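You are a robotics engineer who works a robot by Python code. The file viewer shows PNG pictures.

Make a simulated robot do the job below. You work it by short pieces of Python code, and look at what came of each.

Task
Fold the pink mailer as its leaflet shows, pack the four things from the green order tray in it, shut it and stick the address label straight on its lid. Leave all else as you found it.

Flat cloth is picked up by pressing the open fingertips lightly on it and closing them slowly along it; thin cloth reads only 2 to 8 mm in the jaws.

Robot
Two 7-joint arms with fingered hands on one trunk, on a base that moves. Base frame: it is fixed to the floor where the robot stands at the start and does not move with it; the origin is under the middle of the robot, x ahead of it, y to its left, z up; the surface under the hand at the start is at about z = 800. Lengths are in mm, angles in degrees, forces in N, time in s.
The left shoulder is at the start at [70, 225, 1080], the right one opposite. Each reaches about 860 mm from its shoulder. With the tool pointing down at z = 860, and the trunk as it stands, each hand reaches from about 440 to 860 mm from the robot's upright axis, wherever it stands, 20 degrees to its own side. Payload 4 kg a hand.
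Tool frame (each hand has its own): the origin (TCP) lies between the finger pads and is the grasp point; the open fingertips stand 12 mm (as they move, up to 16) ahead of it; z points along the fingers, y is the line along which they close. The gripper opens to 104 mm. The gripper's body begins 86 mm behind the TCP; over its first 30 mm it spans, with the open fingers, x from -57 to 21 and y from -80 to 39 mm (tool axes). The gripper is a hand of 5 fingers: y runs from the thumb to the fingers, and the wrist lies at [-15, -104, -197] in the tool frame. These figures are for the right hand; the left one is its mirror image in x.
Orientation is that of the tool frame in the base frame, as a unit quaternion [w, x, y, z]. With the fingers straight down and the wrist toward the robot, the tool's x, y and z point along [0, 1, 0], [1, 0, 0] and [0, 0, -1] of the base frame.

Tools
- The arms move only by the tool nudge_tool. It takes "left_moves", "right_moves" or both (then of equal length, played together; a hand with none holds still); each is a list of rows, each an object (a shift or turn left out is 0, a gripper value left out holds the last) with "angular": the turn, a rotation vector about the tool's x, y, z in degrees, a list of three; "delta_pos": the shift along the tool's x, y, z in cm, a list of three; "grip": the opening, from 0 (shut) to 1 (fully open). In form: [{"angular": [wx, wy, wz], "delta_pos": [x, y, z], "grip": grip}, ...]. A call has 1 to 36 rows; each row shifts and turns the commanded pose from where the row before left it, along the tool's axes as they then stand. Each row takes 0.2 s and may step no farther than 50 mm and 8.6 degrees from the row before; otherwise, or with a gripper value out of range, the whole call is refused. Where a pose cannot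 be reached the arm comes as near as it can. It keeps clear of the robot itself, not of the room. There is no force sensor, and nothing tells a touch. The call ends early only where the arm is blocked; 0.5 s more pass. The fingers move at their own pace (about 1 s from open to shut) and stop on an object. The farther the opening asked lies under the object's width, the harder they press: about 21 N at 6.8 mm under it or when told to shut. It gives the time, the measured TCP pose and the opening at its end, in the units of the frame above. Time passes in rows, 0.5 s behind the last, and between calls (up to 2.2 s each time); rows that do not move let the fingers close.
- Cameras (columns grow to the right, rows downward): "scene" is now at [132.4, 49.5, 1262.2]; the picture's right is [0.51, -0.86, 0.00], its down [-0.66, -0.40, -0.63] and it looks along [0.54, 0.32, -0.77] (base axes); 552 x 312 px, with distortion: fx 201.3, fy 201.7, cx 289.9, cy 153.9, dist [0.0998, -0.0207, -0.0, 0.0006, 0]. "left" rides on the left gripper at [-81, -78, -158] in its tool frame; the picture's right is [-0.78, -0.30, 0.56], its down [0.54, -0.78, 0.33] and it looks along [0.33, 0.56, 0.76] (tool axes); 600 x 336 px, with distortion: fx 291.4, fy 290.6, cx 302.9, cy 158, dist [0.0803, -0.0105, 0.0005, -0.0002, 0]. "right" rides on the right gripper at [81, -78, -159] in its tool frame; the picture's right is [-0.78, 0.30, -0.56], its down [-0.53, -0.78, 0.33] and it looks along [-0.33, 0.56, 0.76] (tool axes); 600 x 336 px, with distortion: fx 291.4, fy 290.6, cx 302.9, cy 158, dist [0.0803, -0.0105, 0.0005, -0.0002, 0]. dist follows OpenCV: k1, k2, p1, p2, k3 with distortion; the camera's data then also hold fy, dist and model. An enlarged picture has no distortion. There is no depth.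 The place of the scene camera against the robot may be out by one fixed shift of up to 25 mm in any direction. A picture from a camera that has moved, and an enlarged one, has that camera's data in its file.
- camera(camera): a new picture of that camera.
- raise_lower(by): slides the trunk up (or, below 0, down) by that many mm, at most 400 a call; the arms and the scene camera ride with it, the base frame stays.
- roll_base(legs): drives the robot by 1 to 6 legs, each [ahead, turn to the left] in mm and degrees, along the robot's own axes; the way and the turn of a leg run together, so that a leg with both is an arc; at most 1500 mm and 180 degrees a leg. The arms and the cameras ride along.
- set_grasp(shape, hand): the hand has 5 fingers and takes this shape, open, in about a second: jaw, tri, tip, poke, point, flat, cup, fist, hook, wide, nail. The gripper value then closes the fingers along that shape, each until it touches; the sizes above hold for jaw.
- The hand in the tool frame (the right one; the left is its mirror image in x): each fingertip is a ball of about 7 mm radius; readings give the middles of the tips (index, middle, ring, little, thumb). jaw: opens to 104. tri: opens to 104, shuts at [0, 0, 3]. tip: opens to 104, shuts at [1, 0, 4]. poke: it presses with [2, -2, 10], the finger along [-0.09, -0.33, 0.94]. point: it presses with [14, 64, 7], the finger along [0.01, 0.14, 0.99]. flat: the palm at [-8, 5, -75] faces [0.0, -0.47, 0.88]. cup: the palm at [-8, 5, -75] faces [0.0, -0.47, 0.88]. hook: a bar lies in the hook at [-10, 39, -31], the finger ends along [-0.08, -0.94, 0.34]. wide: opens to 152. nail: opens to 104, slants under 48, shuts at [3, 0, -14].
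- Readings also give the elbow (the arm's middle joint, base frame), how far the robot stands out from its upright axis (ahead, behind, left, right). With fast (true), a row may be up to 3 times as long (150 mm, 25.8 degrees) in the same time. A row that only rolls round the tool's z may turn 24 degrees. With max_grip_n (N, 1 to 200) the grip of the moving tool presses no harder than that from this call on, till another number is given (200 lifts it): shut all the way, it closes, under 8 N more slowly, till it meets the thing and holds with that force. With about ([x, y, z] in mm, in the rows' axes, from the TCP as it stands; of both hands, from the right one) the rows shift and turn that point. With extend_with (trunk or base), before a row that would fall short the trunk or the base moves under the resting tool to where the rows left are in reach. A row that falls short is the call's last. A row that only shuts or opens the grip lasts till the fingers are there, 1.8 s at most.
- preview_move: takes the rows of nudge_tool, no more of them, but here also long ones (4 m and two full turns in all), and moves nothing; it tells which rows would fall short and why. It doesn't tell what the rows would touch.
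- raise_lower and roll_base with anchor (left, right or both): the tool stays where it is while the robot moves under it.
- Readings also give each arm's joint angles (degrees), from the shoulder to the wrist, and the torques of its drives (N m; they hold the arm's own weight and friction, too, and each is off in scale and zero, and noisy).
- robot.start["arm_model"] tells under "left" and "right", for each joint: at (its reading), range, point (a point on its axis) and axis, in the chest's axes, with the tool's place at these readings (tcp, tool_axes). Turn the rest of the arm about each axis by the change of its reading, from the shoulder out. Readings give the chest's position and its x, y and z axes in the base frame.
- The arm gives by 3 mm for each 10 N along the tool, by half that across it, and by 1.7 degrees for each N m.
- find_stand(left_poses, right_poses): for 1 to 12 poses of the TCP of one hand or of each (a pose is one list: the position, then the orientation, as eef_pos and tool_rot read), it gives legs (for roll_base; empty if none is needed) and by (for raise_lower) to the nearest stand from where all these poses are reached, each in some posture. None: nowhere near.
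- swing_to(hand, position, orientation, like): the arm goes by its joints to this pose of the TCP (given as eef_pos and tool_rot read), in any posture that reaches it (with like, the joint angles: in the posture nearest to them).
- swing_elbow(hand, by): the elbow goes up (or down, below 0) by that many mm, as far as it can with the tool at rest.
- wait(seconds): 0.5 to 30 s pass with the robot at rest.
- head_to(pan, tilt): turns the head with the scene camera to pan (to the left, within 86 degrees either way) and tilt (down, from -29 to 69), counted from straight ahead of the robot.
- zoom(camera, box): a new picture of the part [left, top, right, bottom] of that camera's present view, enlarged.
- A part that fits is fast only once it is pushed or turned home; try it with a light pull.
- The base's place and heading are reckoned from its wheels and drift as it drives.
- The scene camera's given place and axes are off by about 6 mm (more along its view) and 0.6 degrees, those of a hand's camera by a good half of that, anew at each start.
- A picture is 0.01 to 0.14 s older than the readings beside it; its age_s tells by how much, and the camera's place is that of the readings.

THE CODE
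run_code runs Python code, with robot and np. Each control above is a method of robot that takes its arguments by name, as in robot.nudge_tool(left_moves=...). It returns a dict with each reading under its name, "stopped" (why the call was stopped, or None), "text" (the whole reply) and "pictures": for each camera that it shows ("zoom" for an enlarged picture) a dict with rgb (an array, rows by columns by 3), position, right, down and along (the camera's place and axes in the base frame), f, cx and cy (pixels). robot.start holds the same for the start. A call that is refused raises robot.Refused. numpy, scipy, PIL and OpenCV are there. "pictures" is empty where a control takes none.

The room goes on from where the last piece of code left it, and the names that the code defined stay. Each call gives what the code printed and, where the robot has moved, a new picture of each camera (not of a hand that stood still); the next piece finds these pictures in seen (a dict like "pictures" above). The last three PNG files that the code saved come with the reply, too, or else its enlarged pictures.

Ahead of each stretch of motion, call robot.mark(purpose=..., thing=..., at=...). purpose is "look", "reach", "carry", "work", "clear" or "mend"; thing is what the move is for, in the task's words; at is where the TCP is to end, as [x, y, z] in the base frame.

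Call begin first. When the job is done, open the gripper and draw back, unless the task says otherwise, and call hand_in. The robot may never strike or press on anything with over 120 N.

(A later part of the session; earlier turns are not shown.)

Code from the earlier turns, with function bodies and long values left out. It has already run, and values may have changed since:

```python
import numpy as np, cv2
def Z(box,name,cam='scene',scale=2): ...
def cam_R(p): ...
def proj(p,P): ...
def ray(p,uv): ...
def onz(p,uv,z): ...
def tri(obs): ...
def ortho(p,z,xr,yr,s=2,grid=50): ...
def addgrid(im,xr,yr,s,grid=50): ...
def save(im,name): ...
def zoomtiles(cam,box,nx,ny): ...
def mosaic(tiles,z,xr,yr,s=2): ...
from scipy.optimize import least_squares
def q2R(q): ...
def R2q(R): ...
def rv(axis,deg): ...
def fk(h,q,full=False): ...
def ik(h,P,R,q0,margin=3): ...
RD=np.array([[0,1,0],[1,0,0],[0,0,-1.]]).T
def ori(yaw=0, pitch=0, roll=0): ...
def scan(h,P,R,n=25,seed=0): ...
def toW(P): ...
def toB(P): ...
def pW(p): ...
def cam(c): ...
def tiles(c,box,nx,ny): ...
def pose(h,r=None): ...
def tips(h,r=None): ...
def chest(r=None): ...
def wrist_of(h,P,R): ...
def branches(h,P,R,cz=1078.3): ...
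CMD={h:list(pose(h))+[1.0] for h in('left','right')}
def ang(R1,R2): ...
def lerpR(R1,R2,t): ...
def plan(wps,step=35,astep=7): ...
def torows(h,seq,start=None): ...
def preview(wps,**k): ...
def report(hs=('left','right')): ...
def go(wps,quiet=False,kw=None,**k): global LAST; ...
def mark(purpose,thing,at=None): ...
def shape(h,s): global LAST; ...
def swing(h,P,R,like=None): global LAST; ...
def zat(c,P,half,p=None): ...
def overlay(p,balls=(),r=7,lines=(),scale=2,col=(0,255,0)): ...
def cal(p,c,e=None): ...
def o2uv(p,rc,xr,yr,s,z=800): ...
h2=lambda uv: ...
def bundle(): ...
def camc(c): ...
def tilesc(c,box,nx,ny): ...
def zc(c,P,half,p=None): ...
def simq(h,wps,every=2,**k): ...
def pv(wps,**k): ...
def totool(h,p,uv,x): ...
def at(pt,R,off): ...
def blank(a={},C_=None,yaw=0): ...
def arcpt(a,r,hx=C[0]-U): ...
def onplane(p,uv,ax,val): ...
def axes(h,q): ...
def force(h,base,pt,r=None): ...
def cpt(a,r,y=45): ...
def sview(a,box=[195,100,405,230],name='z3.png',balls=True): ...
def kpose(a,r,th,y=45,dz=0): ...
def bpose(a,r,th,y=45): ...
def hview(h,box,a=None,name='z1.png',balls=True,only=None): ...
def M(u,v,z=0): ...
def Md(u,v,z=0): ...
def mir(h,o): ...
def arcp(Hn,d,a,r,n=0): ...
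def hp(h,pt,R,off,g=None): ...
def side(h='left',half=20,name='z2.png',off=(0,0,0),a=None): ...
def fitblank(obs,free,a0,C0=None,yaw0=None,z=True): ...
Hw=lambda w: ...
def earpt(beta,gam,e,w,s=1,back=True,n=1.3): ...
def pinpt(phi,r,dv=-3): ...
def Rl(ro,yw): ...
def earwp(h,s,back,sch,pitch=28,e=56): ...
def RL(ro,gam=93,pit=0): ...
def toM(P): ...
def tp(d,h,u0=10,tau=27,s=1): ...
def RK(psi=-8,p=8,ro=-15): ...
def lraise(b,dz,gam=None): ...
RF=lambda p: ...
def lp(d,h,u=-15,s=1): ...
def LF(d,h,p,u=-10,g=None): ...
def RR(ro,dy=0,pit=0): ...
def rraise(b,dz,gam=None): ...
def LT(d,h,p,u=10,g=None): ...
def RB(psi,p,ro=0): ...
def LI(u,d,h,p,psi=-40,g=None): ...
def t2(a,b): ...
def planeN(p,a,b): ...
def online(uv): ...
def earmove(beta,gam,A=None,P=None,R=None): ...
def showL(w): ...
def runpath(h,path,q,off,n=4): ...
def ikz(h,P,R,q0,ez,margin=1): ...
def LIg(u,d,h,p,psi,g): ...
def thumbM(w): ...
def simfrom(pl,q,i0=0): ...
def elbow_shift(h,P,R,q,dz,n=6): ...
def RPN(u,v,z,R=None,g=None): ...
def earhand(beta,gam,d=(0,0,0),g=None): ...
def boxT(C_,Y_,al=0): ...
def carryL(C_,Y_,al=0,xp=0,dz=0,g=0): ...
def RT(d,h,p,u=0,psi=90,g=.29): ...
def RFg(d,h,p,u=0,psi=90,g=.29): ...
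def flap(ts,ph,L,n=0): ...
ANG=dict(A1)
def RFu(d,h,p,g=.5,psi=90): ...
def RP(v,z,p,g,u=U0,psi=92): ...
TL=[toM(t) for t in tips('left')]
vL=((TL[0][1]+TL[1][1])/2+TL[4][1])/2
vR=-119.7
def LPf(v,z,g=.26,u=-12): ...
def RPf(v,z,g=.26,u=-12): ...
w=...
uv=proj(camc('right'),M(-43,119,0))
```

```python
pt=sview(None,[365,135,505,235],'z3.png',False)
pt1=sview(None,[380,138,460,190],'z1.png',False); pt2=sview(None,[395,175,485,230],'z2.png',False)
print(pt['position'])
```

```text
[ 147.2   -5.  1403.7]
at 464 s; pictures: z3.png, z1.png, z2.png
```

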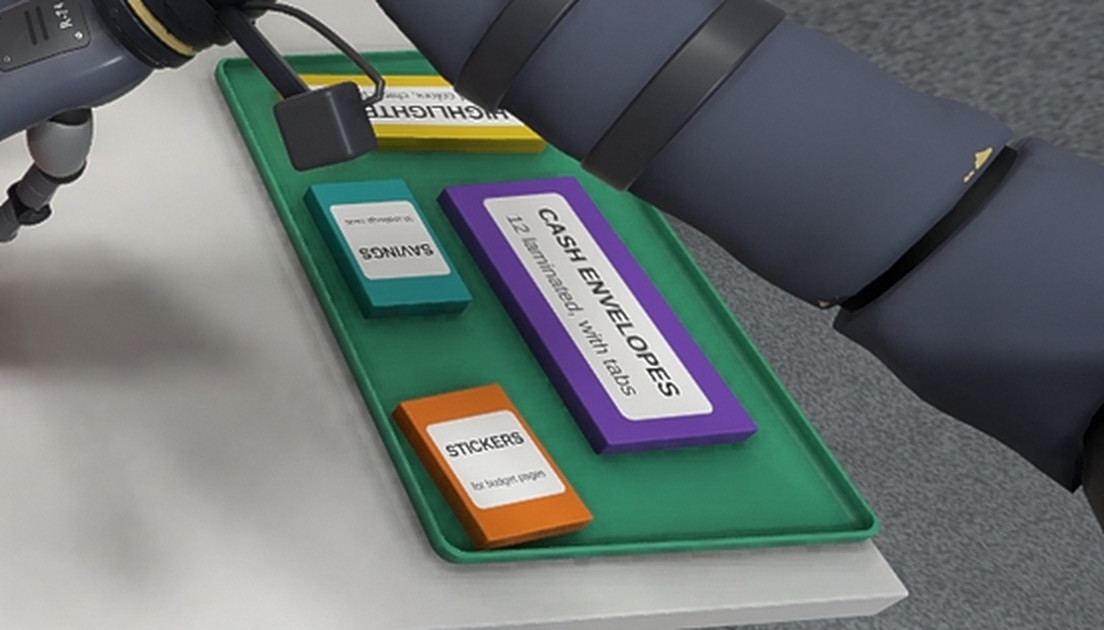

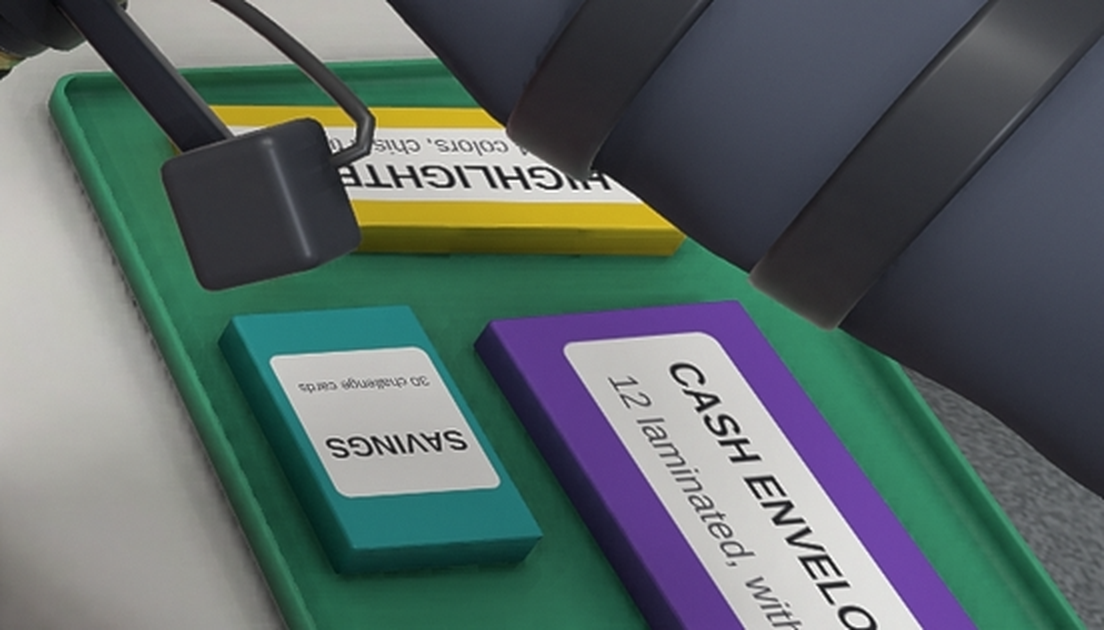

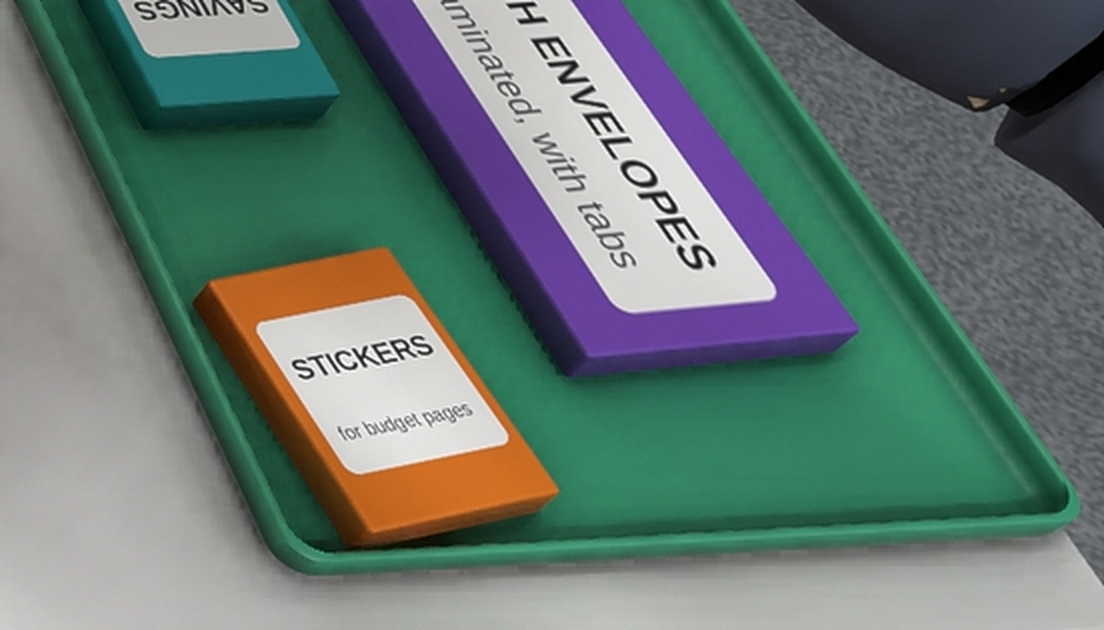

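```python
def fitbox(obs,x0,zb=803.):
    def cor(x,sx,sy,t): return np.array([x[0],x[1],zb+t*x[5]])+rv([0,0,1],x[2])@np.array([sx*x[3]/2,sy*x[4]/2,0])
    def f(x): return np.concatenate([(proj(p,cor(x,*c))-h2(uv))/p['f']*((cor(x,*c)-p['position'])@p['along']) for p,uv,c in obs])
    s=least_squares(f,x0); print(np.round(s.x,1),'res',np.abs(s.fun).max().round(1)); return s.x
IT={}
IT['env']=fitbox([(pt1,(491,321),(1,1,1)),(pt1,(738,301),(1,-1,1)),(pt1,(475,346),(1,1,0)),(pt2,(586,356),(-1,1,1)),(pt2,(859,329),(-1,-1,1)),(pt2,(567,377),(-1,1,0)),(pt2,(838,351),(-1,-1,0))],[560,-520,0,170,80,18])
IT['sav']=fitbox([(pt1,(236,316),(1,1,1)),(pt1,(410,306),(1,-1,1)),(pt1,(220,344),(1,1,0)),(pt1,(357,550),(-1,1,1)),(pt1,(542,536),(-1,-1,1)),(pt1,(341,574),(-1,1,0)),(pt1,(522,562),(-1,-1,0))],[620,-420,0,85,60,18])
IT['sti']=fitbox([(pt2,(211,281),(1,1,1)),(pt2,(385,247),(1,-1,1)),(pt2,(194,303),(1,1,0)),(pt2,(369,533),(-1,1,1)),(pt2,(559,491),(-1,-1,1)),(pt2,(541,512),(-1,-1,0))],[470,-420,0,70,60,18])
for nm,uv in (('FL',(222,60)),('NL',(450,555)),('NR',(875,530))): print(nm,onz(pt,h2(uv),813))
print('table corner',onz(pt,h2((908,594)),799.7),onz(pt,h2((878,550)),799.7))
print('high',onz(pt1,h2((685,238)),822),onz(pt1,h2((670,255)),803),onz(pt1,h2((360,224)),822),onz(pt1,h2((210,106)),822),onz(pt1,h2((480,109)),822))
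```

```text
[ 542.7 -503.6    5.8  164.2   79.7   11.1] res 0.6
[ 581.2 -408.1    4.4   84.    54.1   12.9] res 0.5
[ 449.3 -411.8   11.3   74.6   55.4   10.8] res 0.7
FL [ 725.6 -355.9  813. ]
NL [ 400.7 -370.9  813. ]
NR [ 412.6 -578.2  813. ]
table corner [ 387.1 -587.2  799.7] [ 408.5 -586.3  799.7]
high [ 647.2 -523.   822. ] [ 656.5 -532.   803. ] [ 653.1 -424.7  822. ] [ 703.8 -394.5  822. ] [ 702.3 -481.4  822. ]
at 464 s; pictures: none, as the robot has not moved
```

```python
RG=lambda psi,p=0: rv([0,0,1],psi)@rv([0,1,0],-p)@RD
LPARK=(np.array([440,235,950.]),RG(-75,10),.3)
Penv=np.array([542.7,-503.6,815.]); Renv=RG(95.8)
w=[dict(left=LPf(vL+8,112),right=RPf(vR-8,115),n=2),dict(left=LPARK,right=(np.array([505,-300,945.]),RG(92),.6),step=45),dict(right=(Penv+[-60,25,105],Renv,.9),step=45)]
simq('right',w,2); simq('left',w[:2],2); pv(w)
mark('reach','cash envelopes',Penv); go(w)
c0=chest(); LAST=robot.roll_base(legs=[[60,0]]); print(LAST['stopped'])
dlt=chest()-c0; dlt[2]=0
for h in ('left','right'): CMD[h][0]=CMD[h][0]+dlt
report()
pr=hview('right',[0,0,600,336],None,'z1.png'); ps=sview(None,[215,100,525,275],'z3.png',False)
```

```text
0 [ 536.4 -154.5  903.1] [ 58.8  42.8 -64.   87.   97.6 -70.1 -56.7] e0 elb [ 298.4 -437.7 1095.9]
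2 [ 528.6 -194.3  927.1] [ 59.4  48.3 -61.8  89.2 101.3 -73.4 -59.2] e0 elb [ 281.2 -461.6 1110.2]
4 [ 512.9 -264.8  939. ] [ 58.   56.9 -59.   89.3 106.8 -77.4 -67.3] e0 elb [ 246.8 -493.8 1125.8]
6 [ 500.5 -335.7  940. ] [ 56.3  63.1 -57.2  84.8 111.3 -81.9 -77.8] e0 elb [ 219.  -513.5 1138.2]
8 [ 491.6 -407.2  930. ] [ 55.1  66.1 -56.4  75.7 113.8 -87.3 -90.2] e0 elb [ 204.5 -521.9 1144.3]
10 [ 482.7 -478.6  920. ] [  55.7   66.3  -56.4   62.5  113.6  -94.1 -103.3] e0 elb [ 204.6 -522.3 1146.3]
0 [534.6 136.9 901.6] [ 78.8  44.4 -94.8  88.  114.1 -53.6 -58.7] e0 elb [ 320.9  439.8 1170.5]
2 [510.9 164.8 926.1] [ 79.8  53.3 -93.9  96.6 114.9 -51.8 -56.1] e0 elb [ 285.8  475.9 1181.8]
4 [463.6 211.6 942. ] [ 78.   68.9 -92.9 108.7 117.5 -46.3 -56. ] e0 elb [ 210.2  524.  1191.2]
5 [440. 235. 950.] [ 76.8  76.8 -92.5 113.4 120.6 -44.  -58.3] e0 elb [ 168.3  539.9 1198.3]
11 rows; every row is in reach
left P [441.8 234.2 952. ] err [ 1.8 -0.8  2. ] rot err [-0. -0. -0.] w 30.2 q [ 76.9  76.9 -92.5 114.  120.2 -44.  -57.5]
right P [ 480.9 -477.6  919.8] err [-1.8  1.  -0.2] rot err [ 0.4 -0.4 -0.2] w 92.8 q [  54.6   67.5  -56.1   64.   114.7  -93.2 -103.3]
t 466.5 chest [   8.9   -0.5 1220.8] stopped None
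None
left P [498.2 234.8 952.3] err [ 0.5 -1.7  2.3] rot err [-0.  -0.1 -0. ] w 30.2 q [ 76.9  76.9 -92.5 114.  120.2 -44.  -57.5]
right P [ 540.  -476.5  920.2] err [-0.5  0.7  0.2] rot err [ 0.3 -0.4 -0.3] w 92.8 q [  54.7   67.4  -56.2   63.9  114.5  -93.2 -103.2]
t 468.1 chest [  66.7    0.9 1219.8] stopped None
at 468 s; pictures: scene, right, left, z1.png, z3.png
```

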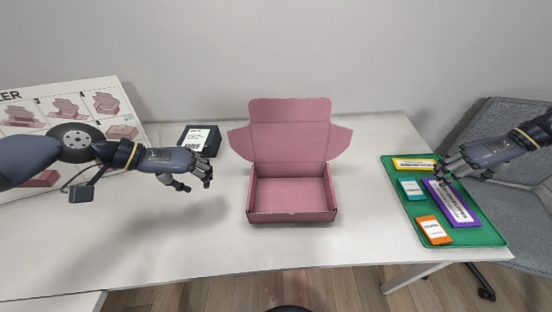

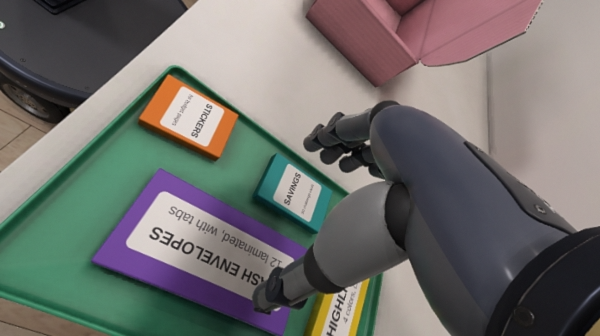

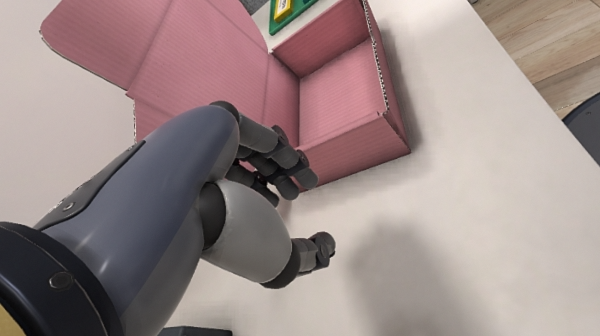

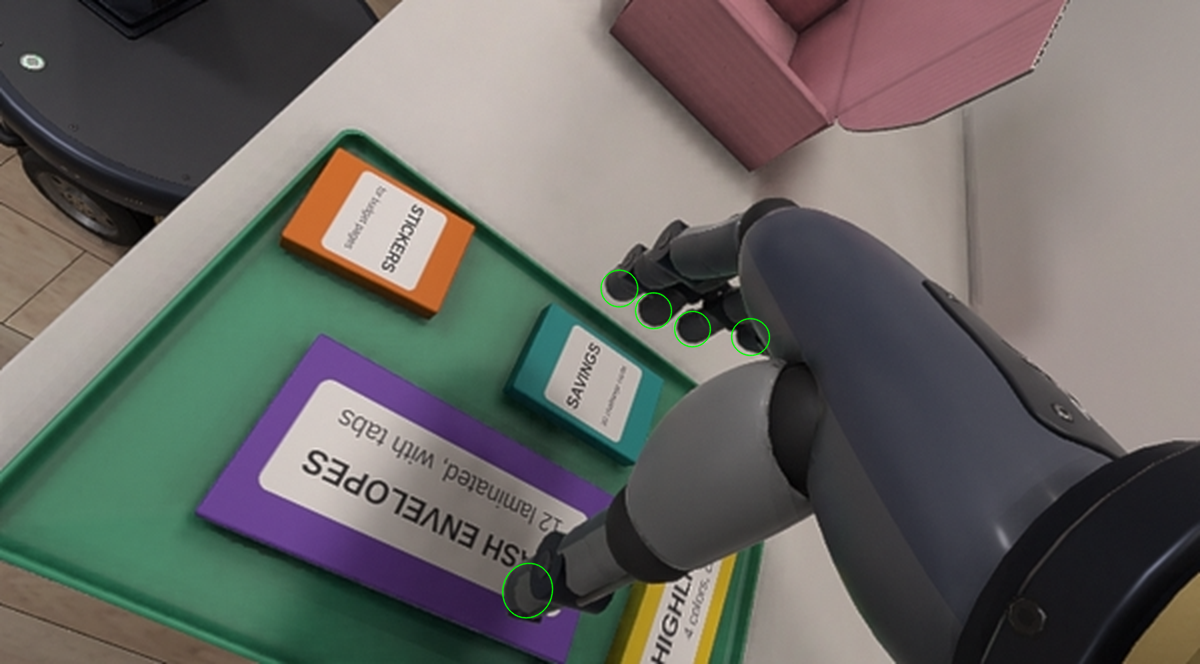

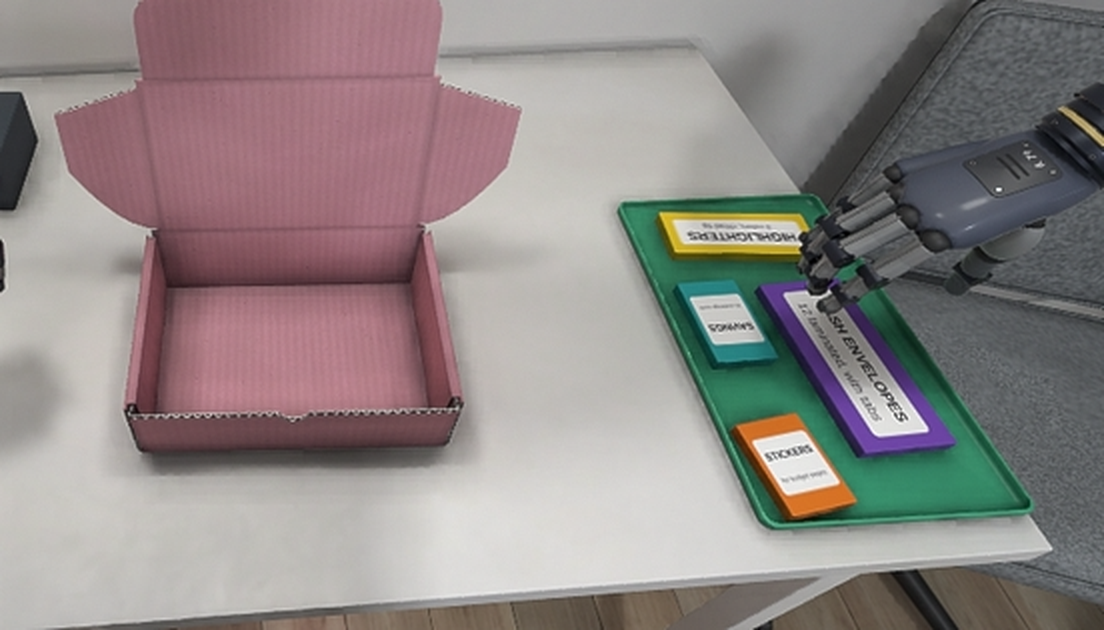

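```python
pt=sview(None,[375,145,515,255],'z3.png',False); pq=hview('right',[0,50,400,336],None,'z1.png',False); ph=sview(None,[378,148,458,188],'z2.png',False)
```

```text
at 468 s; pictures: z3.png, z1.png, z2.png
```

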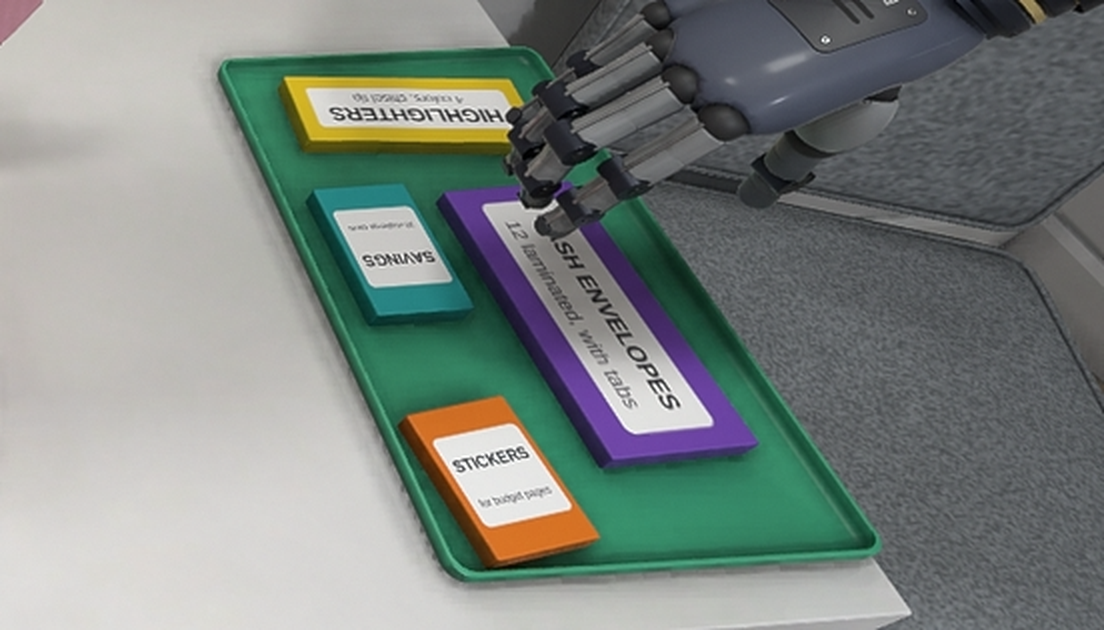

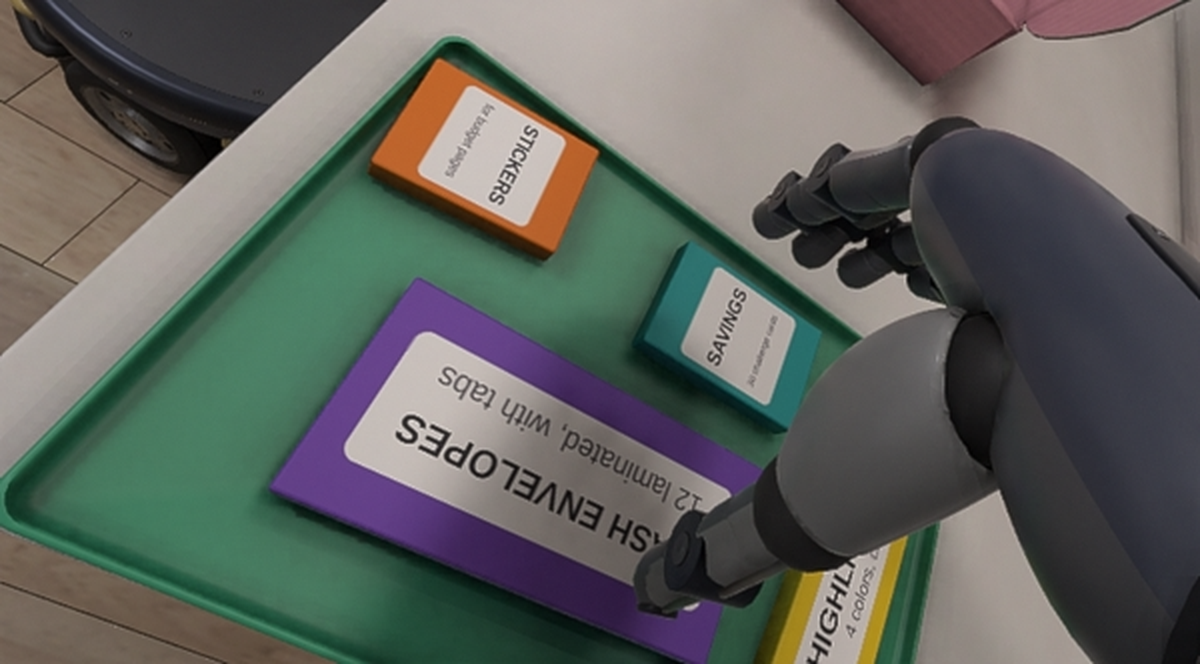

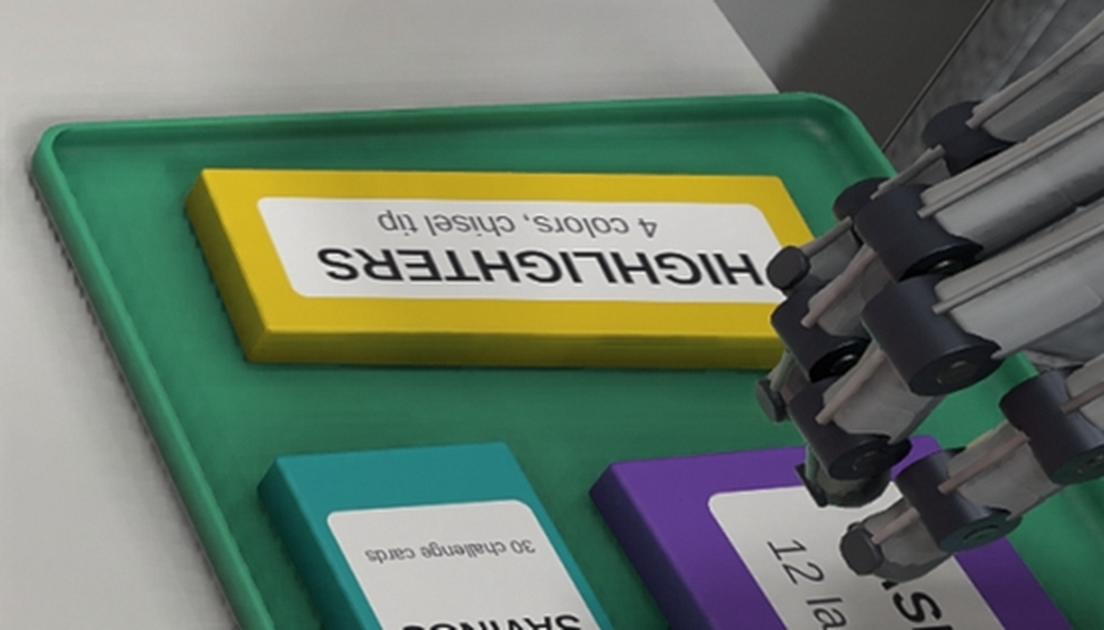

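```python
def fitbox2(obs,x0):
    def cor(x,sx,sy,t): return np.array([x[0],x[1],x[6]+t*x[5]])+rv([0,0,1],x[2])@np.array([sx*x[3]/2,sy*x[4]/2,0])
    def f(x): return np.r_[np.concatenate([(proj(p,cor(x,*c))-h2(uv))/p['f']*((cor(x,*c)-p['position'])@p['along']) for p,uv,c in obs]),(x[6]-803)*.1]
    s=least_squares(f,list(x0)+[803]); print(np.round(s.x,1),'res',np.abs(s.fun).max().round(1)); return s.x
IT['env']=fitbox2([(ph,(610,464),(1,1,1)),(ph,(591,492),(1,1,0)),(pt,(613,459),(-1,1,1)),(pt,(759,446),(-1,-1,1)),(pt,(604,469),(-1,1,0)),(pq,(418,278),(-1,1,1)),(pq,(271,488),(-1,-1,1)),(pr,(560,663),(1,-1,1))],IT['env'][:6])
IT['sav']=fitbox2([(ph,(278,458),(1,1,1)),(ph,(503,443),(1,-1,1)),(ph,(260,489),(1,1,0)),(pt,(376,315),(-1,1,1)),(pt,(473,309),(-1,-1,1)),(pq,(690,241),(-1,1,1)),(pq,(643,338),(-1,-1,1)),(pq,(633,346),(-1,-1,0)),(pq,(823,330),(1,1,1))],IT['sav'][:6])
IT['sti']=fitbox2([(pt,(411,414),(1,1,1)),(pt,(501,396),(1,-1,1)),(pt,(401,425),(1,1,0)),(pt,(501,561),(-1,1,1)),(pt,(599,540),(-1,-1,1)),(pq,(441,58),(-1,1,1)),(pq,(371,162),(-1,-1,1)),(pq,(599,152),(1,1,1)),(pq,(553,251),(1,-1,1)),(pq,(543,260),(1,-1,0))],IT['sti'][:6])
IT['hig']=fitbox2([(ph,(203,169),(1,1,1)),(ph,(777,176),(1,-1,1)),(ph,(268,330),(-1,1,1)),(ph,(248,361),(-1,1,0)),(ph,(186,205),(1,1,0))],[680,-460,0,50,135,15])
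print('rim corners',tri([(pt,h2((458,577))),(pq,h2((455,41)))]),tri([(pt,h2((876,548))),(pq,h2((3,505)))]))
for nm,p,uv in (('right rim in',pq,(150,567)),('right rim in',pq,(370,655)),('left rim in',pq,(520,85)),('left rim in',pq,(700,215)),('near rim in',pq,(400,88)),('near rim in',pq,(300,200)),('far rim in',ph,(200,128)),('far rim in',ph,(700,104))): print(nm,onz(p,h2(uv),813))
obs=[(ps,(132,412),'F',(-159.6,123,-1.3)),(ps,(457,405),'F',(-159.6,-123,-1.3)),(ps,(140,451),'SL',(-83,125.5,-1.3)),(ps,(448,444),'SR',(-83,-125.5,-1.3)),(ps,(168,286),'base',(80,117.5,0)),(ps,(408,283),'base',(80,-117.5,0)),(pr,(751,170),'SR',(83,-125.5,-2.7)),(pr,(611,33),'SR',(-83,-125.5,-2.7))]
C,YAW,ANG=fitblank(obs,['F'],dict(ANG,SR=90,PR=90,IR=90,SL=90,PL=90,IL=90,eFR=90,eBR=90,eFL=90,eBL=90,upR=0,tip=0))
```

```text
[ 539.4 -500.     5.8  163.3   78.4    9.7  808.5] res 1.0
[ 578.8 -405.2    4.4   83.2   54.8   11.4  807.9] res 1.0
[ 446.5 -409.1   10.9   73.8   53.3   11.5  807.5] res 1.3
[ 682.9 -461.    -0.9   50.5  144.5   13.2  803.1] res 0.4
rim corners (array([ 401.4, -371.7,  809.7]), [1.1048982109556256, 1.1048982109555758]) (array([ 413.5, -578.9,  811.7]), [0.7657401066192353, 0.7657401066192855])
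right rim in [ 451.6 -576.7  813. ]
right rim in [ 516.5 -572.7  813. ]
left rim in [ 433.8 -369.8  813. ]
left rim in [ 534.1 -361.9  813. ]
near rim in [ 402.7 -407.9  813. ]
near rim in [ 408.3 -467.8  813. ]
far rim in [ 726.5 -395.2  813. ]
far rim in [ 734.7 -527.9  813. ]
C [548.5  -8.5] yaw 1.21 {'F': 87.8} res 4.341000645352005
at 468 s; pictures: none, as the robot has not moved
```

```python
Penv=np.array([539.5,-501.,817.]); 
w=[dict(right=(Penv+[0,0,32],Renv,.87),step=30)]
pv(w); go(w)
pq2=hview('right',[0,0,600,336],None,'z1.png')
```

```text
3 rows; every row is in reach
right P [ 540.7 -500.7  849.4] err [1.2 0.3 0.4] rot err [ 0.3 -0.4 -0.3] w 89.2 q [  50.4   61.5  -56.5   50.6  112.3  -91.3 -114.3]
t 469.3 chest [  67.9   -0.5 1219.8] stopped None
at 469 s; pictures: scene, right, z1.png
```

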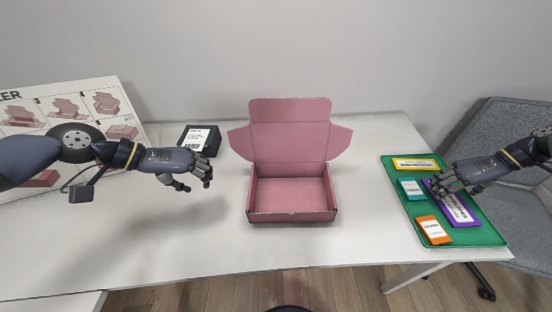

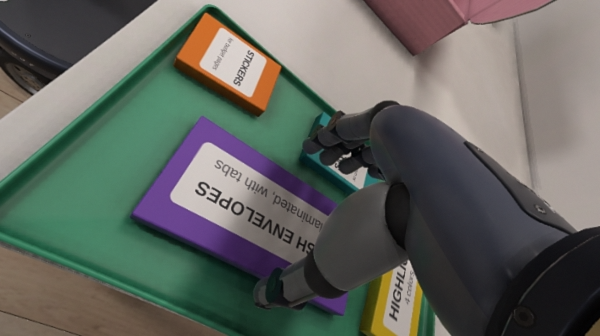

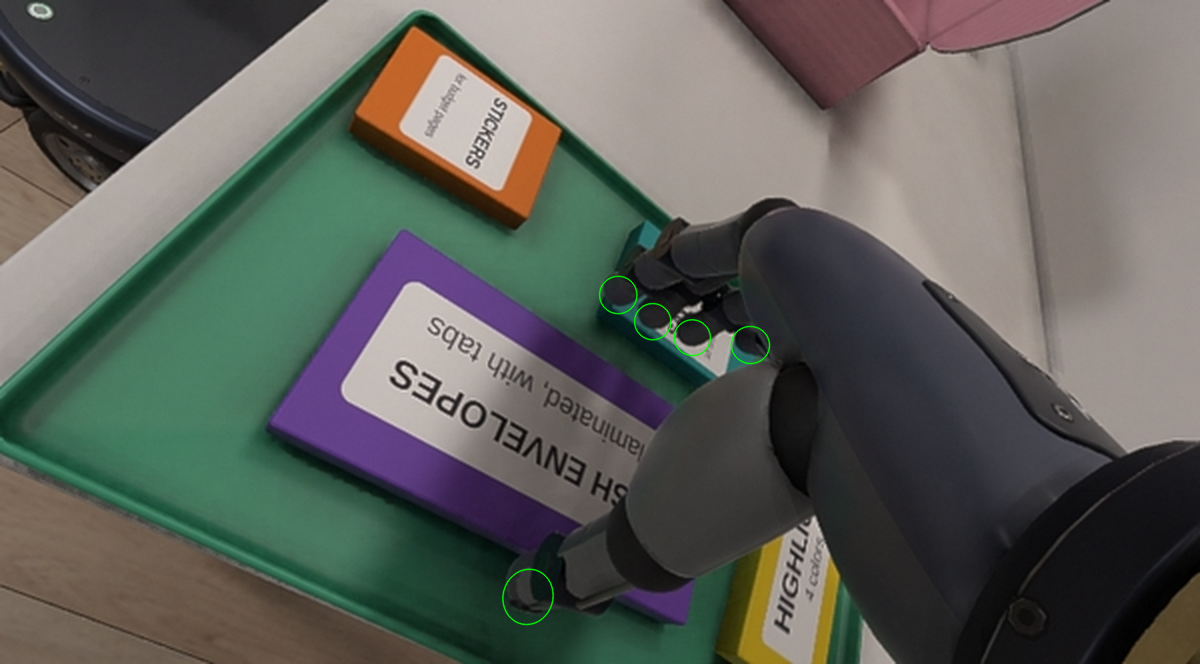

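```python
for nm,a,b in (('env nl',(418,278),(403,229)),('env nr',(271,488),(267,424)),('sti nl',(441,58),(414,26)),('sti nr',(371,162),(355,114)),('sti fr',(553,251),(527,217)),('sti fl',(599,152),(562,129)),('sti fr bot',(543,260),(515,230)),('rim nl',(455,38),(422,11))):
    print(nm,tri([(pq,h2(a)),(pq2,h2(b))]))
print(tri([(pr,h2((560,663))),(pq2,h2((686,625)))]))
print('box corner',tri([(pr,h2((751,170))),(pq2,h2((823,109)))]))
```

```text
env nl (array([ 455.4, -470.3,  822.4]), [0.2673874751531604, 0.2673874751531943])
env nr (array([ 462.9, -547.4,  824.6]), [0.07478347420408794, 0.07478347420395054])
sti nl (array([ 406.1, -388.3,  818.6]), [0.3460764163439949, 0.34607641634400355])
sti nr (array([ 417.2, -444.4,  821.6]), [0.541335988771858, 0.5413359887718252])
sti fr (array([ 487.6, -430.1,  822.6]), [0.420014330508685, 0.4200143305085464])
sti fl (array([ 477.8, -377.6,  822.4]), [0.23204614101323612, 0.23204614101297757])
sti fr bot (array([ 487.7, -430.6,  811.6]), [0.6860905684219414, 0.6860905684219407])
rim nl (array([ 402. , -372. ,  812.6]), [0.13860871417801898, 0.1386087141781173])
(array([ 616.9, -532.4,  829.4]), [0.004864076020035612, 0.004864076019851888])
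box corner (array([ 632.5, -126.2,  798.9]), [0.20050530615444756, 0.20050530615423662])
at 469 s; pictures: none, as the robot has not moved
```

```python
Penv=np.array([539.5,-501.,819.5])
go([dict(right=(Penv,Renv,.87),n=4,ease=True)])
print([t.round(1) for t in tips('right')])
go([dict(right=(Penv+[0,0,.3],Renv,.6),n=3)],kw=dict(max_grip_n=15))
print([t.round(1) for t in tips('right')])
pq3=hview('right',[150,100,500,336],None,'z1.png')
```

```text
right P [ 540.2 -499.5  817.9] err [ 0.7  1.5 -1.6] rot err [ 0.2 -0.3 -0.2] w 89.1 q [  48.8   58.5  -56.4   45.8  111.4  -89.9 -117.7]
t 471.2 chest [  68.2   -0.7 1219.8] stopped None
[array([ 528.5, -448.5,  814.6]), array([ 546.6, -446.8,  813.6]), array([ 563. , -443.6,  818.1]), array([ 577.4, -442.4,  835.3]), array([ 545.9, -553. ,  814.7])]
right P [ 539.9 -501.5  818.8] err [ 0.4 -0.5 -1. ] rot err [ 0.2 -0.3 -0.2] w 79.2 q [  48.8   58.6  -56.4   45.6  111.4  -90.  -117.9]
t 472.5 chest [  68.2   -0.5 1219.8] stopped None
[array([ 529.2, -456.8,  815. ]), array([ 546.1, -454. ,  814.4]), array([ 563.5, -452.9,  819. ]), array([ 577.6, -452.4,  831.9]), array([ 544.2, -543.8,  814.4])]
at 473 s; pictures: scene, right, z1.png
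```

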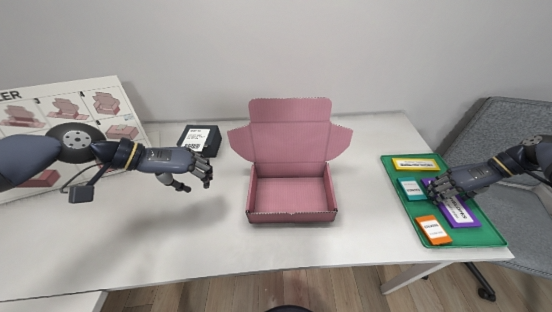

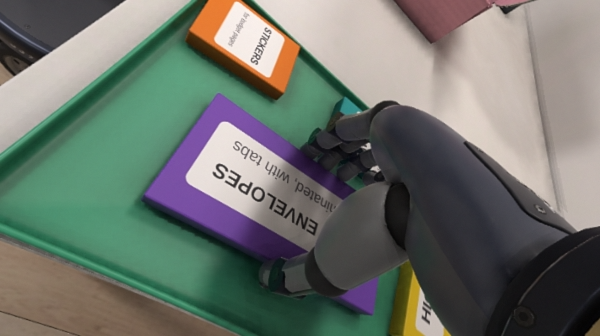

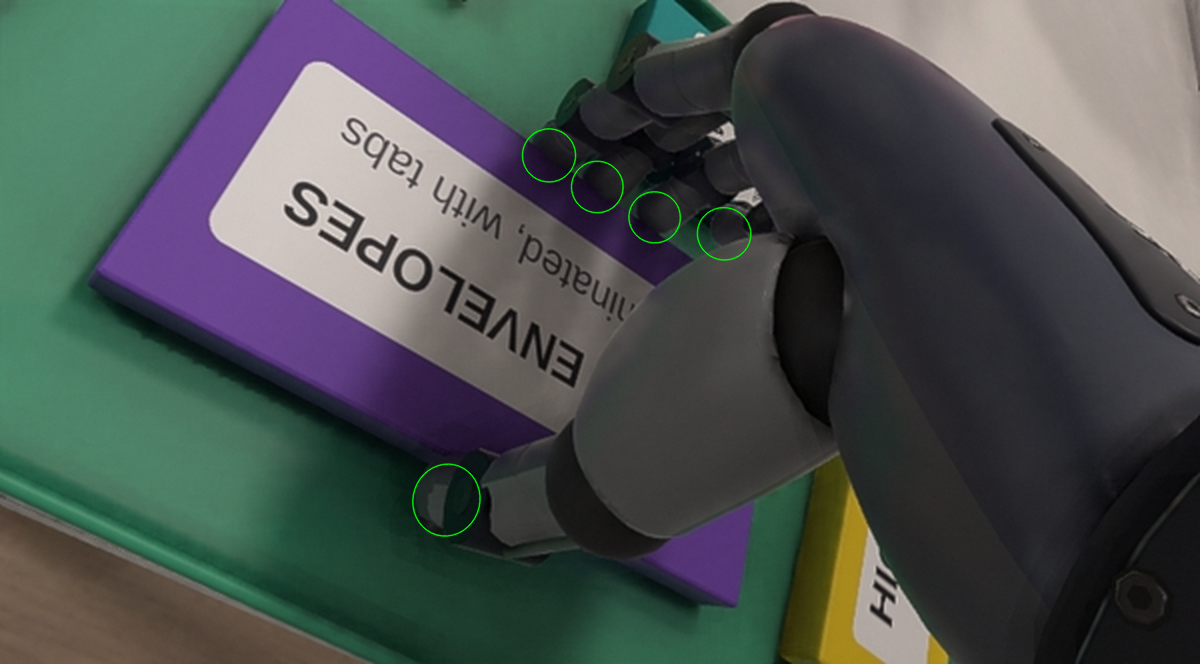

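```python
pz=hview('right',[230,240,330,300],None,'z2.png')
pq4=hview('right',[100,0,400,170],None,'z3.png',False)
print(tri([(pq,h2((271,488))),(pq3,h2((91,277)))]),tri([(pt,h2((759,446))),(pq3,h2((91,277)))]))
mark('carry','cash envelopes',M(0,0,14))
go([dict(right=(Penv+[0,0,22],Renv,.6),n=3,ease=True)])
pq5=hview('right',[150,100,500,336],None,'z1.png')
```

```text
(array([ 462.4, -547.5,  826.3]), [0.48229245987044206, 0.48229245987059777]) (array([ 461.3, -546. ,  819.3]), [0.4461968473031787, 0.44619684730316056])
right P [ 539.3 -499.9  840.4] err [-0.2  1.1 -1.1] rot err [ 0.1 -0.2 -0.3] w 78.6 q [  49.4   60.8  -55.5   49.6  111.6  -91.  -115.1]
t 473.4 chest [  68.3   -0.7 1219.8] stopped None
at 473 s; pictures: scene, right, z2.png, z3.png, z1.png
```

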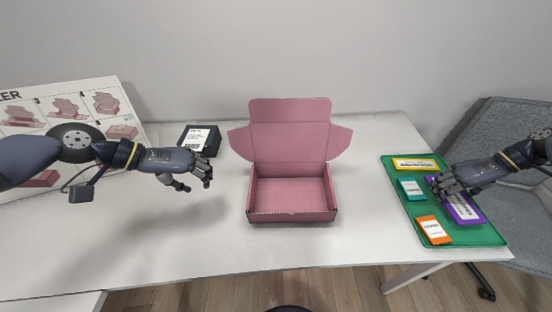

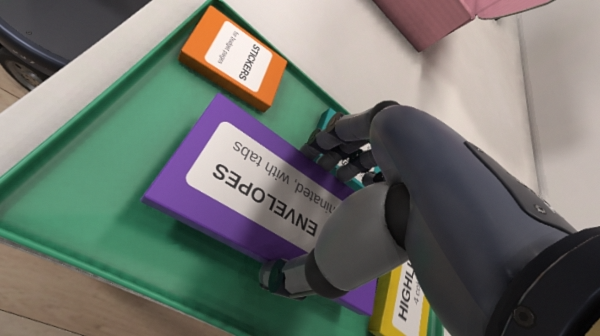

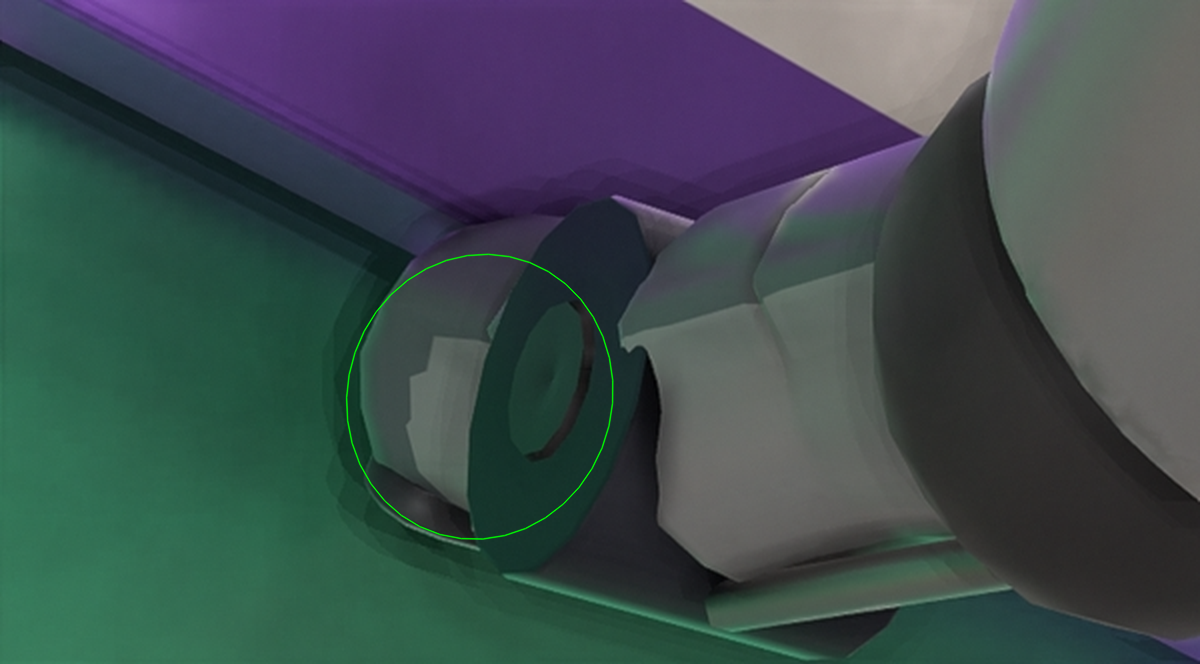

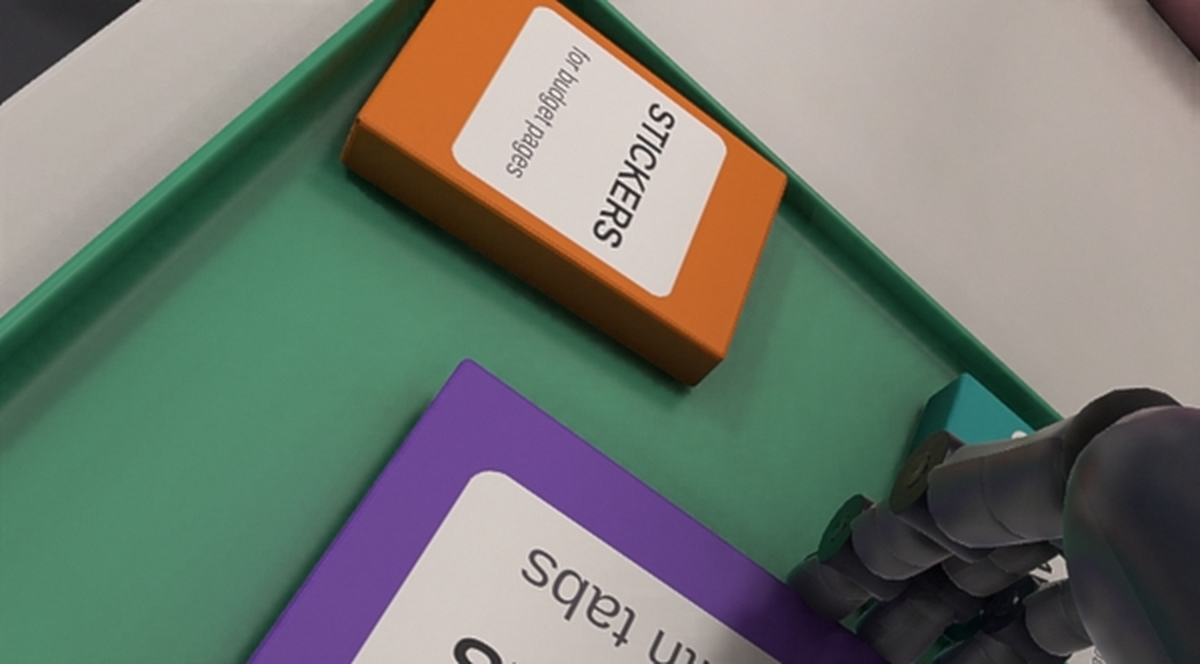

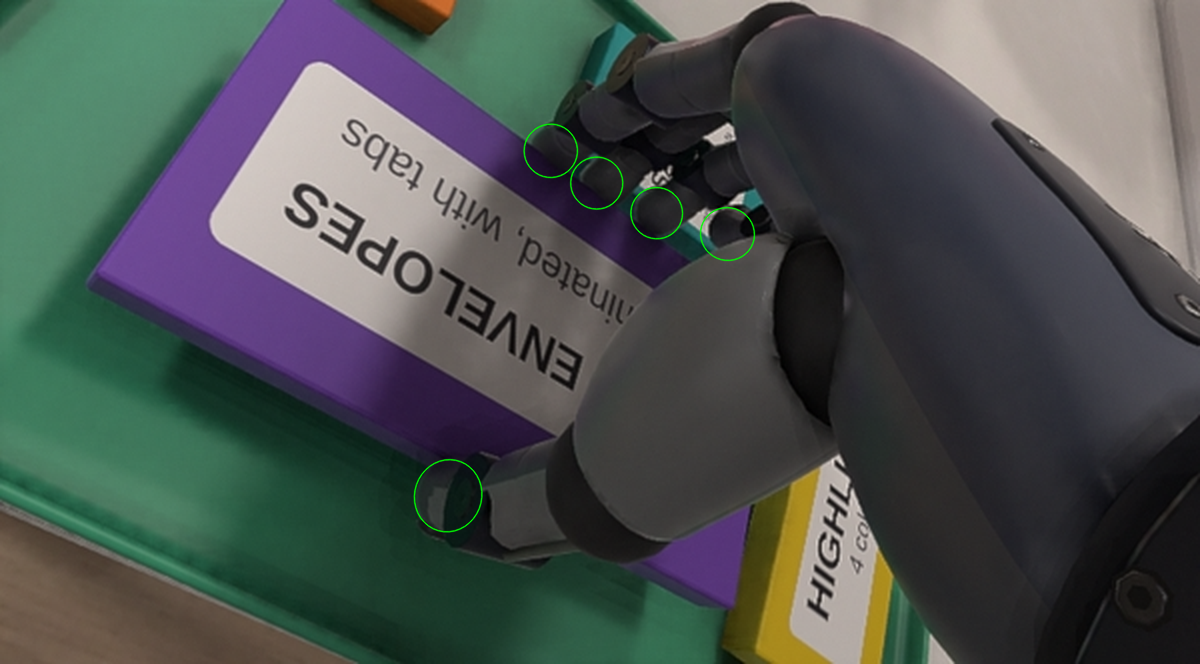

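```python
Rpl=RG(YAW)
w=[dict(right=(np.array([530,-470,890.]),RG(88),.6),step=30),dict(right=(np.array([515,-260,925.]),RG(28),.6),step=35,astep=8),dict(right=(M(-8,-70,122),Rpl,.6),step=40,astep=8),dict(right=(M(-2,0,100),Rpl,.6),step=30),dict(right=(M(-2,0,30),Rpl,.6),step=25),dict(right=(M(-2,0,14),Rpl,.6),n=3)]
simq('right',w,2); pv(w)
```

```text
0 [ 534.8 -485.5  865.8] [  47.9   65.8  -54.6   60.3  114.1  -87.7 -105.8] e0 elb [ 257.4 -520.2 1127.5]
2 [ 528.1 -443.8  894.4] [ 44.1  73.9 -53.8  78.6 117.9 -75.  -87.4] e0 elb [ 221.1 -538.6 1151. ]
4 [ 524.4 -391.2  903.1] [ 41.3  79.5 -55.1  95.2 114.6 -57.4 -64.8] e0 elb [ 197.1 -547.5 1169.8]
6 [ 520.6 -338.8  911.9] [ 41.2  81.7 -56.9 109.8  98.3 -44.8 -33.1] e0 elb [ 188.5 -550.2 1178.6]
8 [ 516.9 -286.2  920.6] [ 40.9  79.  -56.5 121.9  69.9 -45.1   8.2] e0 elb [ 198.2 -546.8 1167.1]
10 [ 520.4 -223.7  924.9] [ 41.4  67.3 -55.6 129.   47.4 -61.3  38.7] e0 elb [ 240.7 -524.2 1120.3]
12 [ 531.2 -151.2  924.6] [ 44.5  49.3 -59.  128.9  33.5 -81.3  55.9] e0 elb [ 305.4 -465.1 1064.4]
14 [542.  -78.6 924.4] [ 47.7  31.3 -63.7 122.9  23.7 -97.4  68.2] e0 elb [ 359.6 -382.3 1030.4]
16 [545.  -31.9 909.7] [ 48.2  23.3 -67.3 117.1  19.7 -98.4  70.2] e0 elb [ 374.7 -339.4 1018.6]
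18 [546.5  -8.5 879.1] [ 46.5  19.9 -70.5 111.9  15.9 -95.3  71.7] e0 elb [ 372.7 -320.3 1006.7]
20 [546.5  -8.5 832.4] [ 43.2  20.3 -73.4 107.5  11.8 -89.   73.1] e0 elb [ 358.5 -322.6  993. ]
22 [546.5  -8.5 821.7] [ 42.4  20.3 -74.  106.3  11.  -87.5  73.4] e0 elb [ 355.5 -322.6  990.1]
23 [546.5  -8.5 816.4] [ 42.1  20.3 -74.3 105.7  10.5 -86.7  73.6] e0 elb [ 354.  -322.5  988.7]
24 rows; every row is in reach
at 473 s; pictures: scene
```

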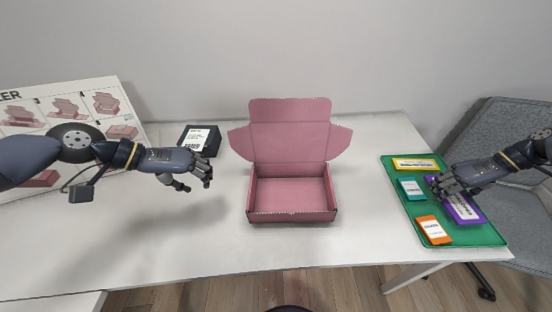

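```python
go(w); print([toM(t) for t in tips('right')])
ps=sview(None,[230,110,360,235],'z3.png',False)
```

```text
right P [549.2  -7.8 819.2] err [2.7 0.7 2.8] rot err [ 0.5 -0.2 -0. ] w 76.7 q [ 43.7  21.  -75.7 106.   11.6 -86.3  75.2]
t 478.5 chest [  68.2   -0.8 1218.6] stopped None
[array([46.3,  6.9, 13.1]), array([46.4, -9.3, 12.7]), array([ 46.7, -27.7,  16.7]), array([ 44.6, -42.3,  29.7]), array([-41.8,   0.6,  12.3])]
at 479 s; pictures: scene, right, z3.png
```

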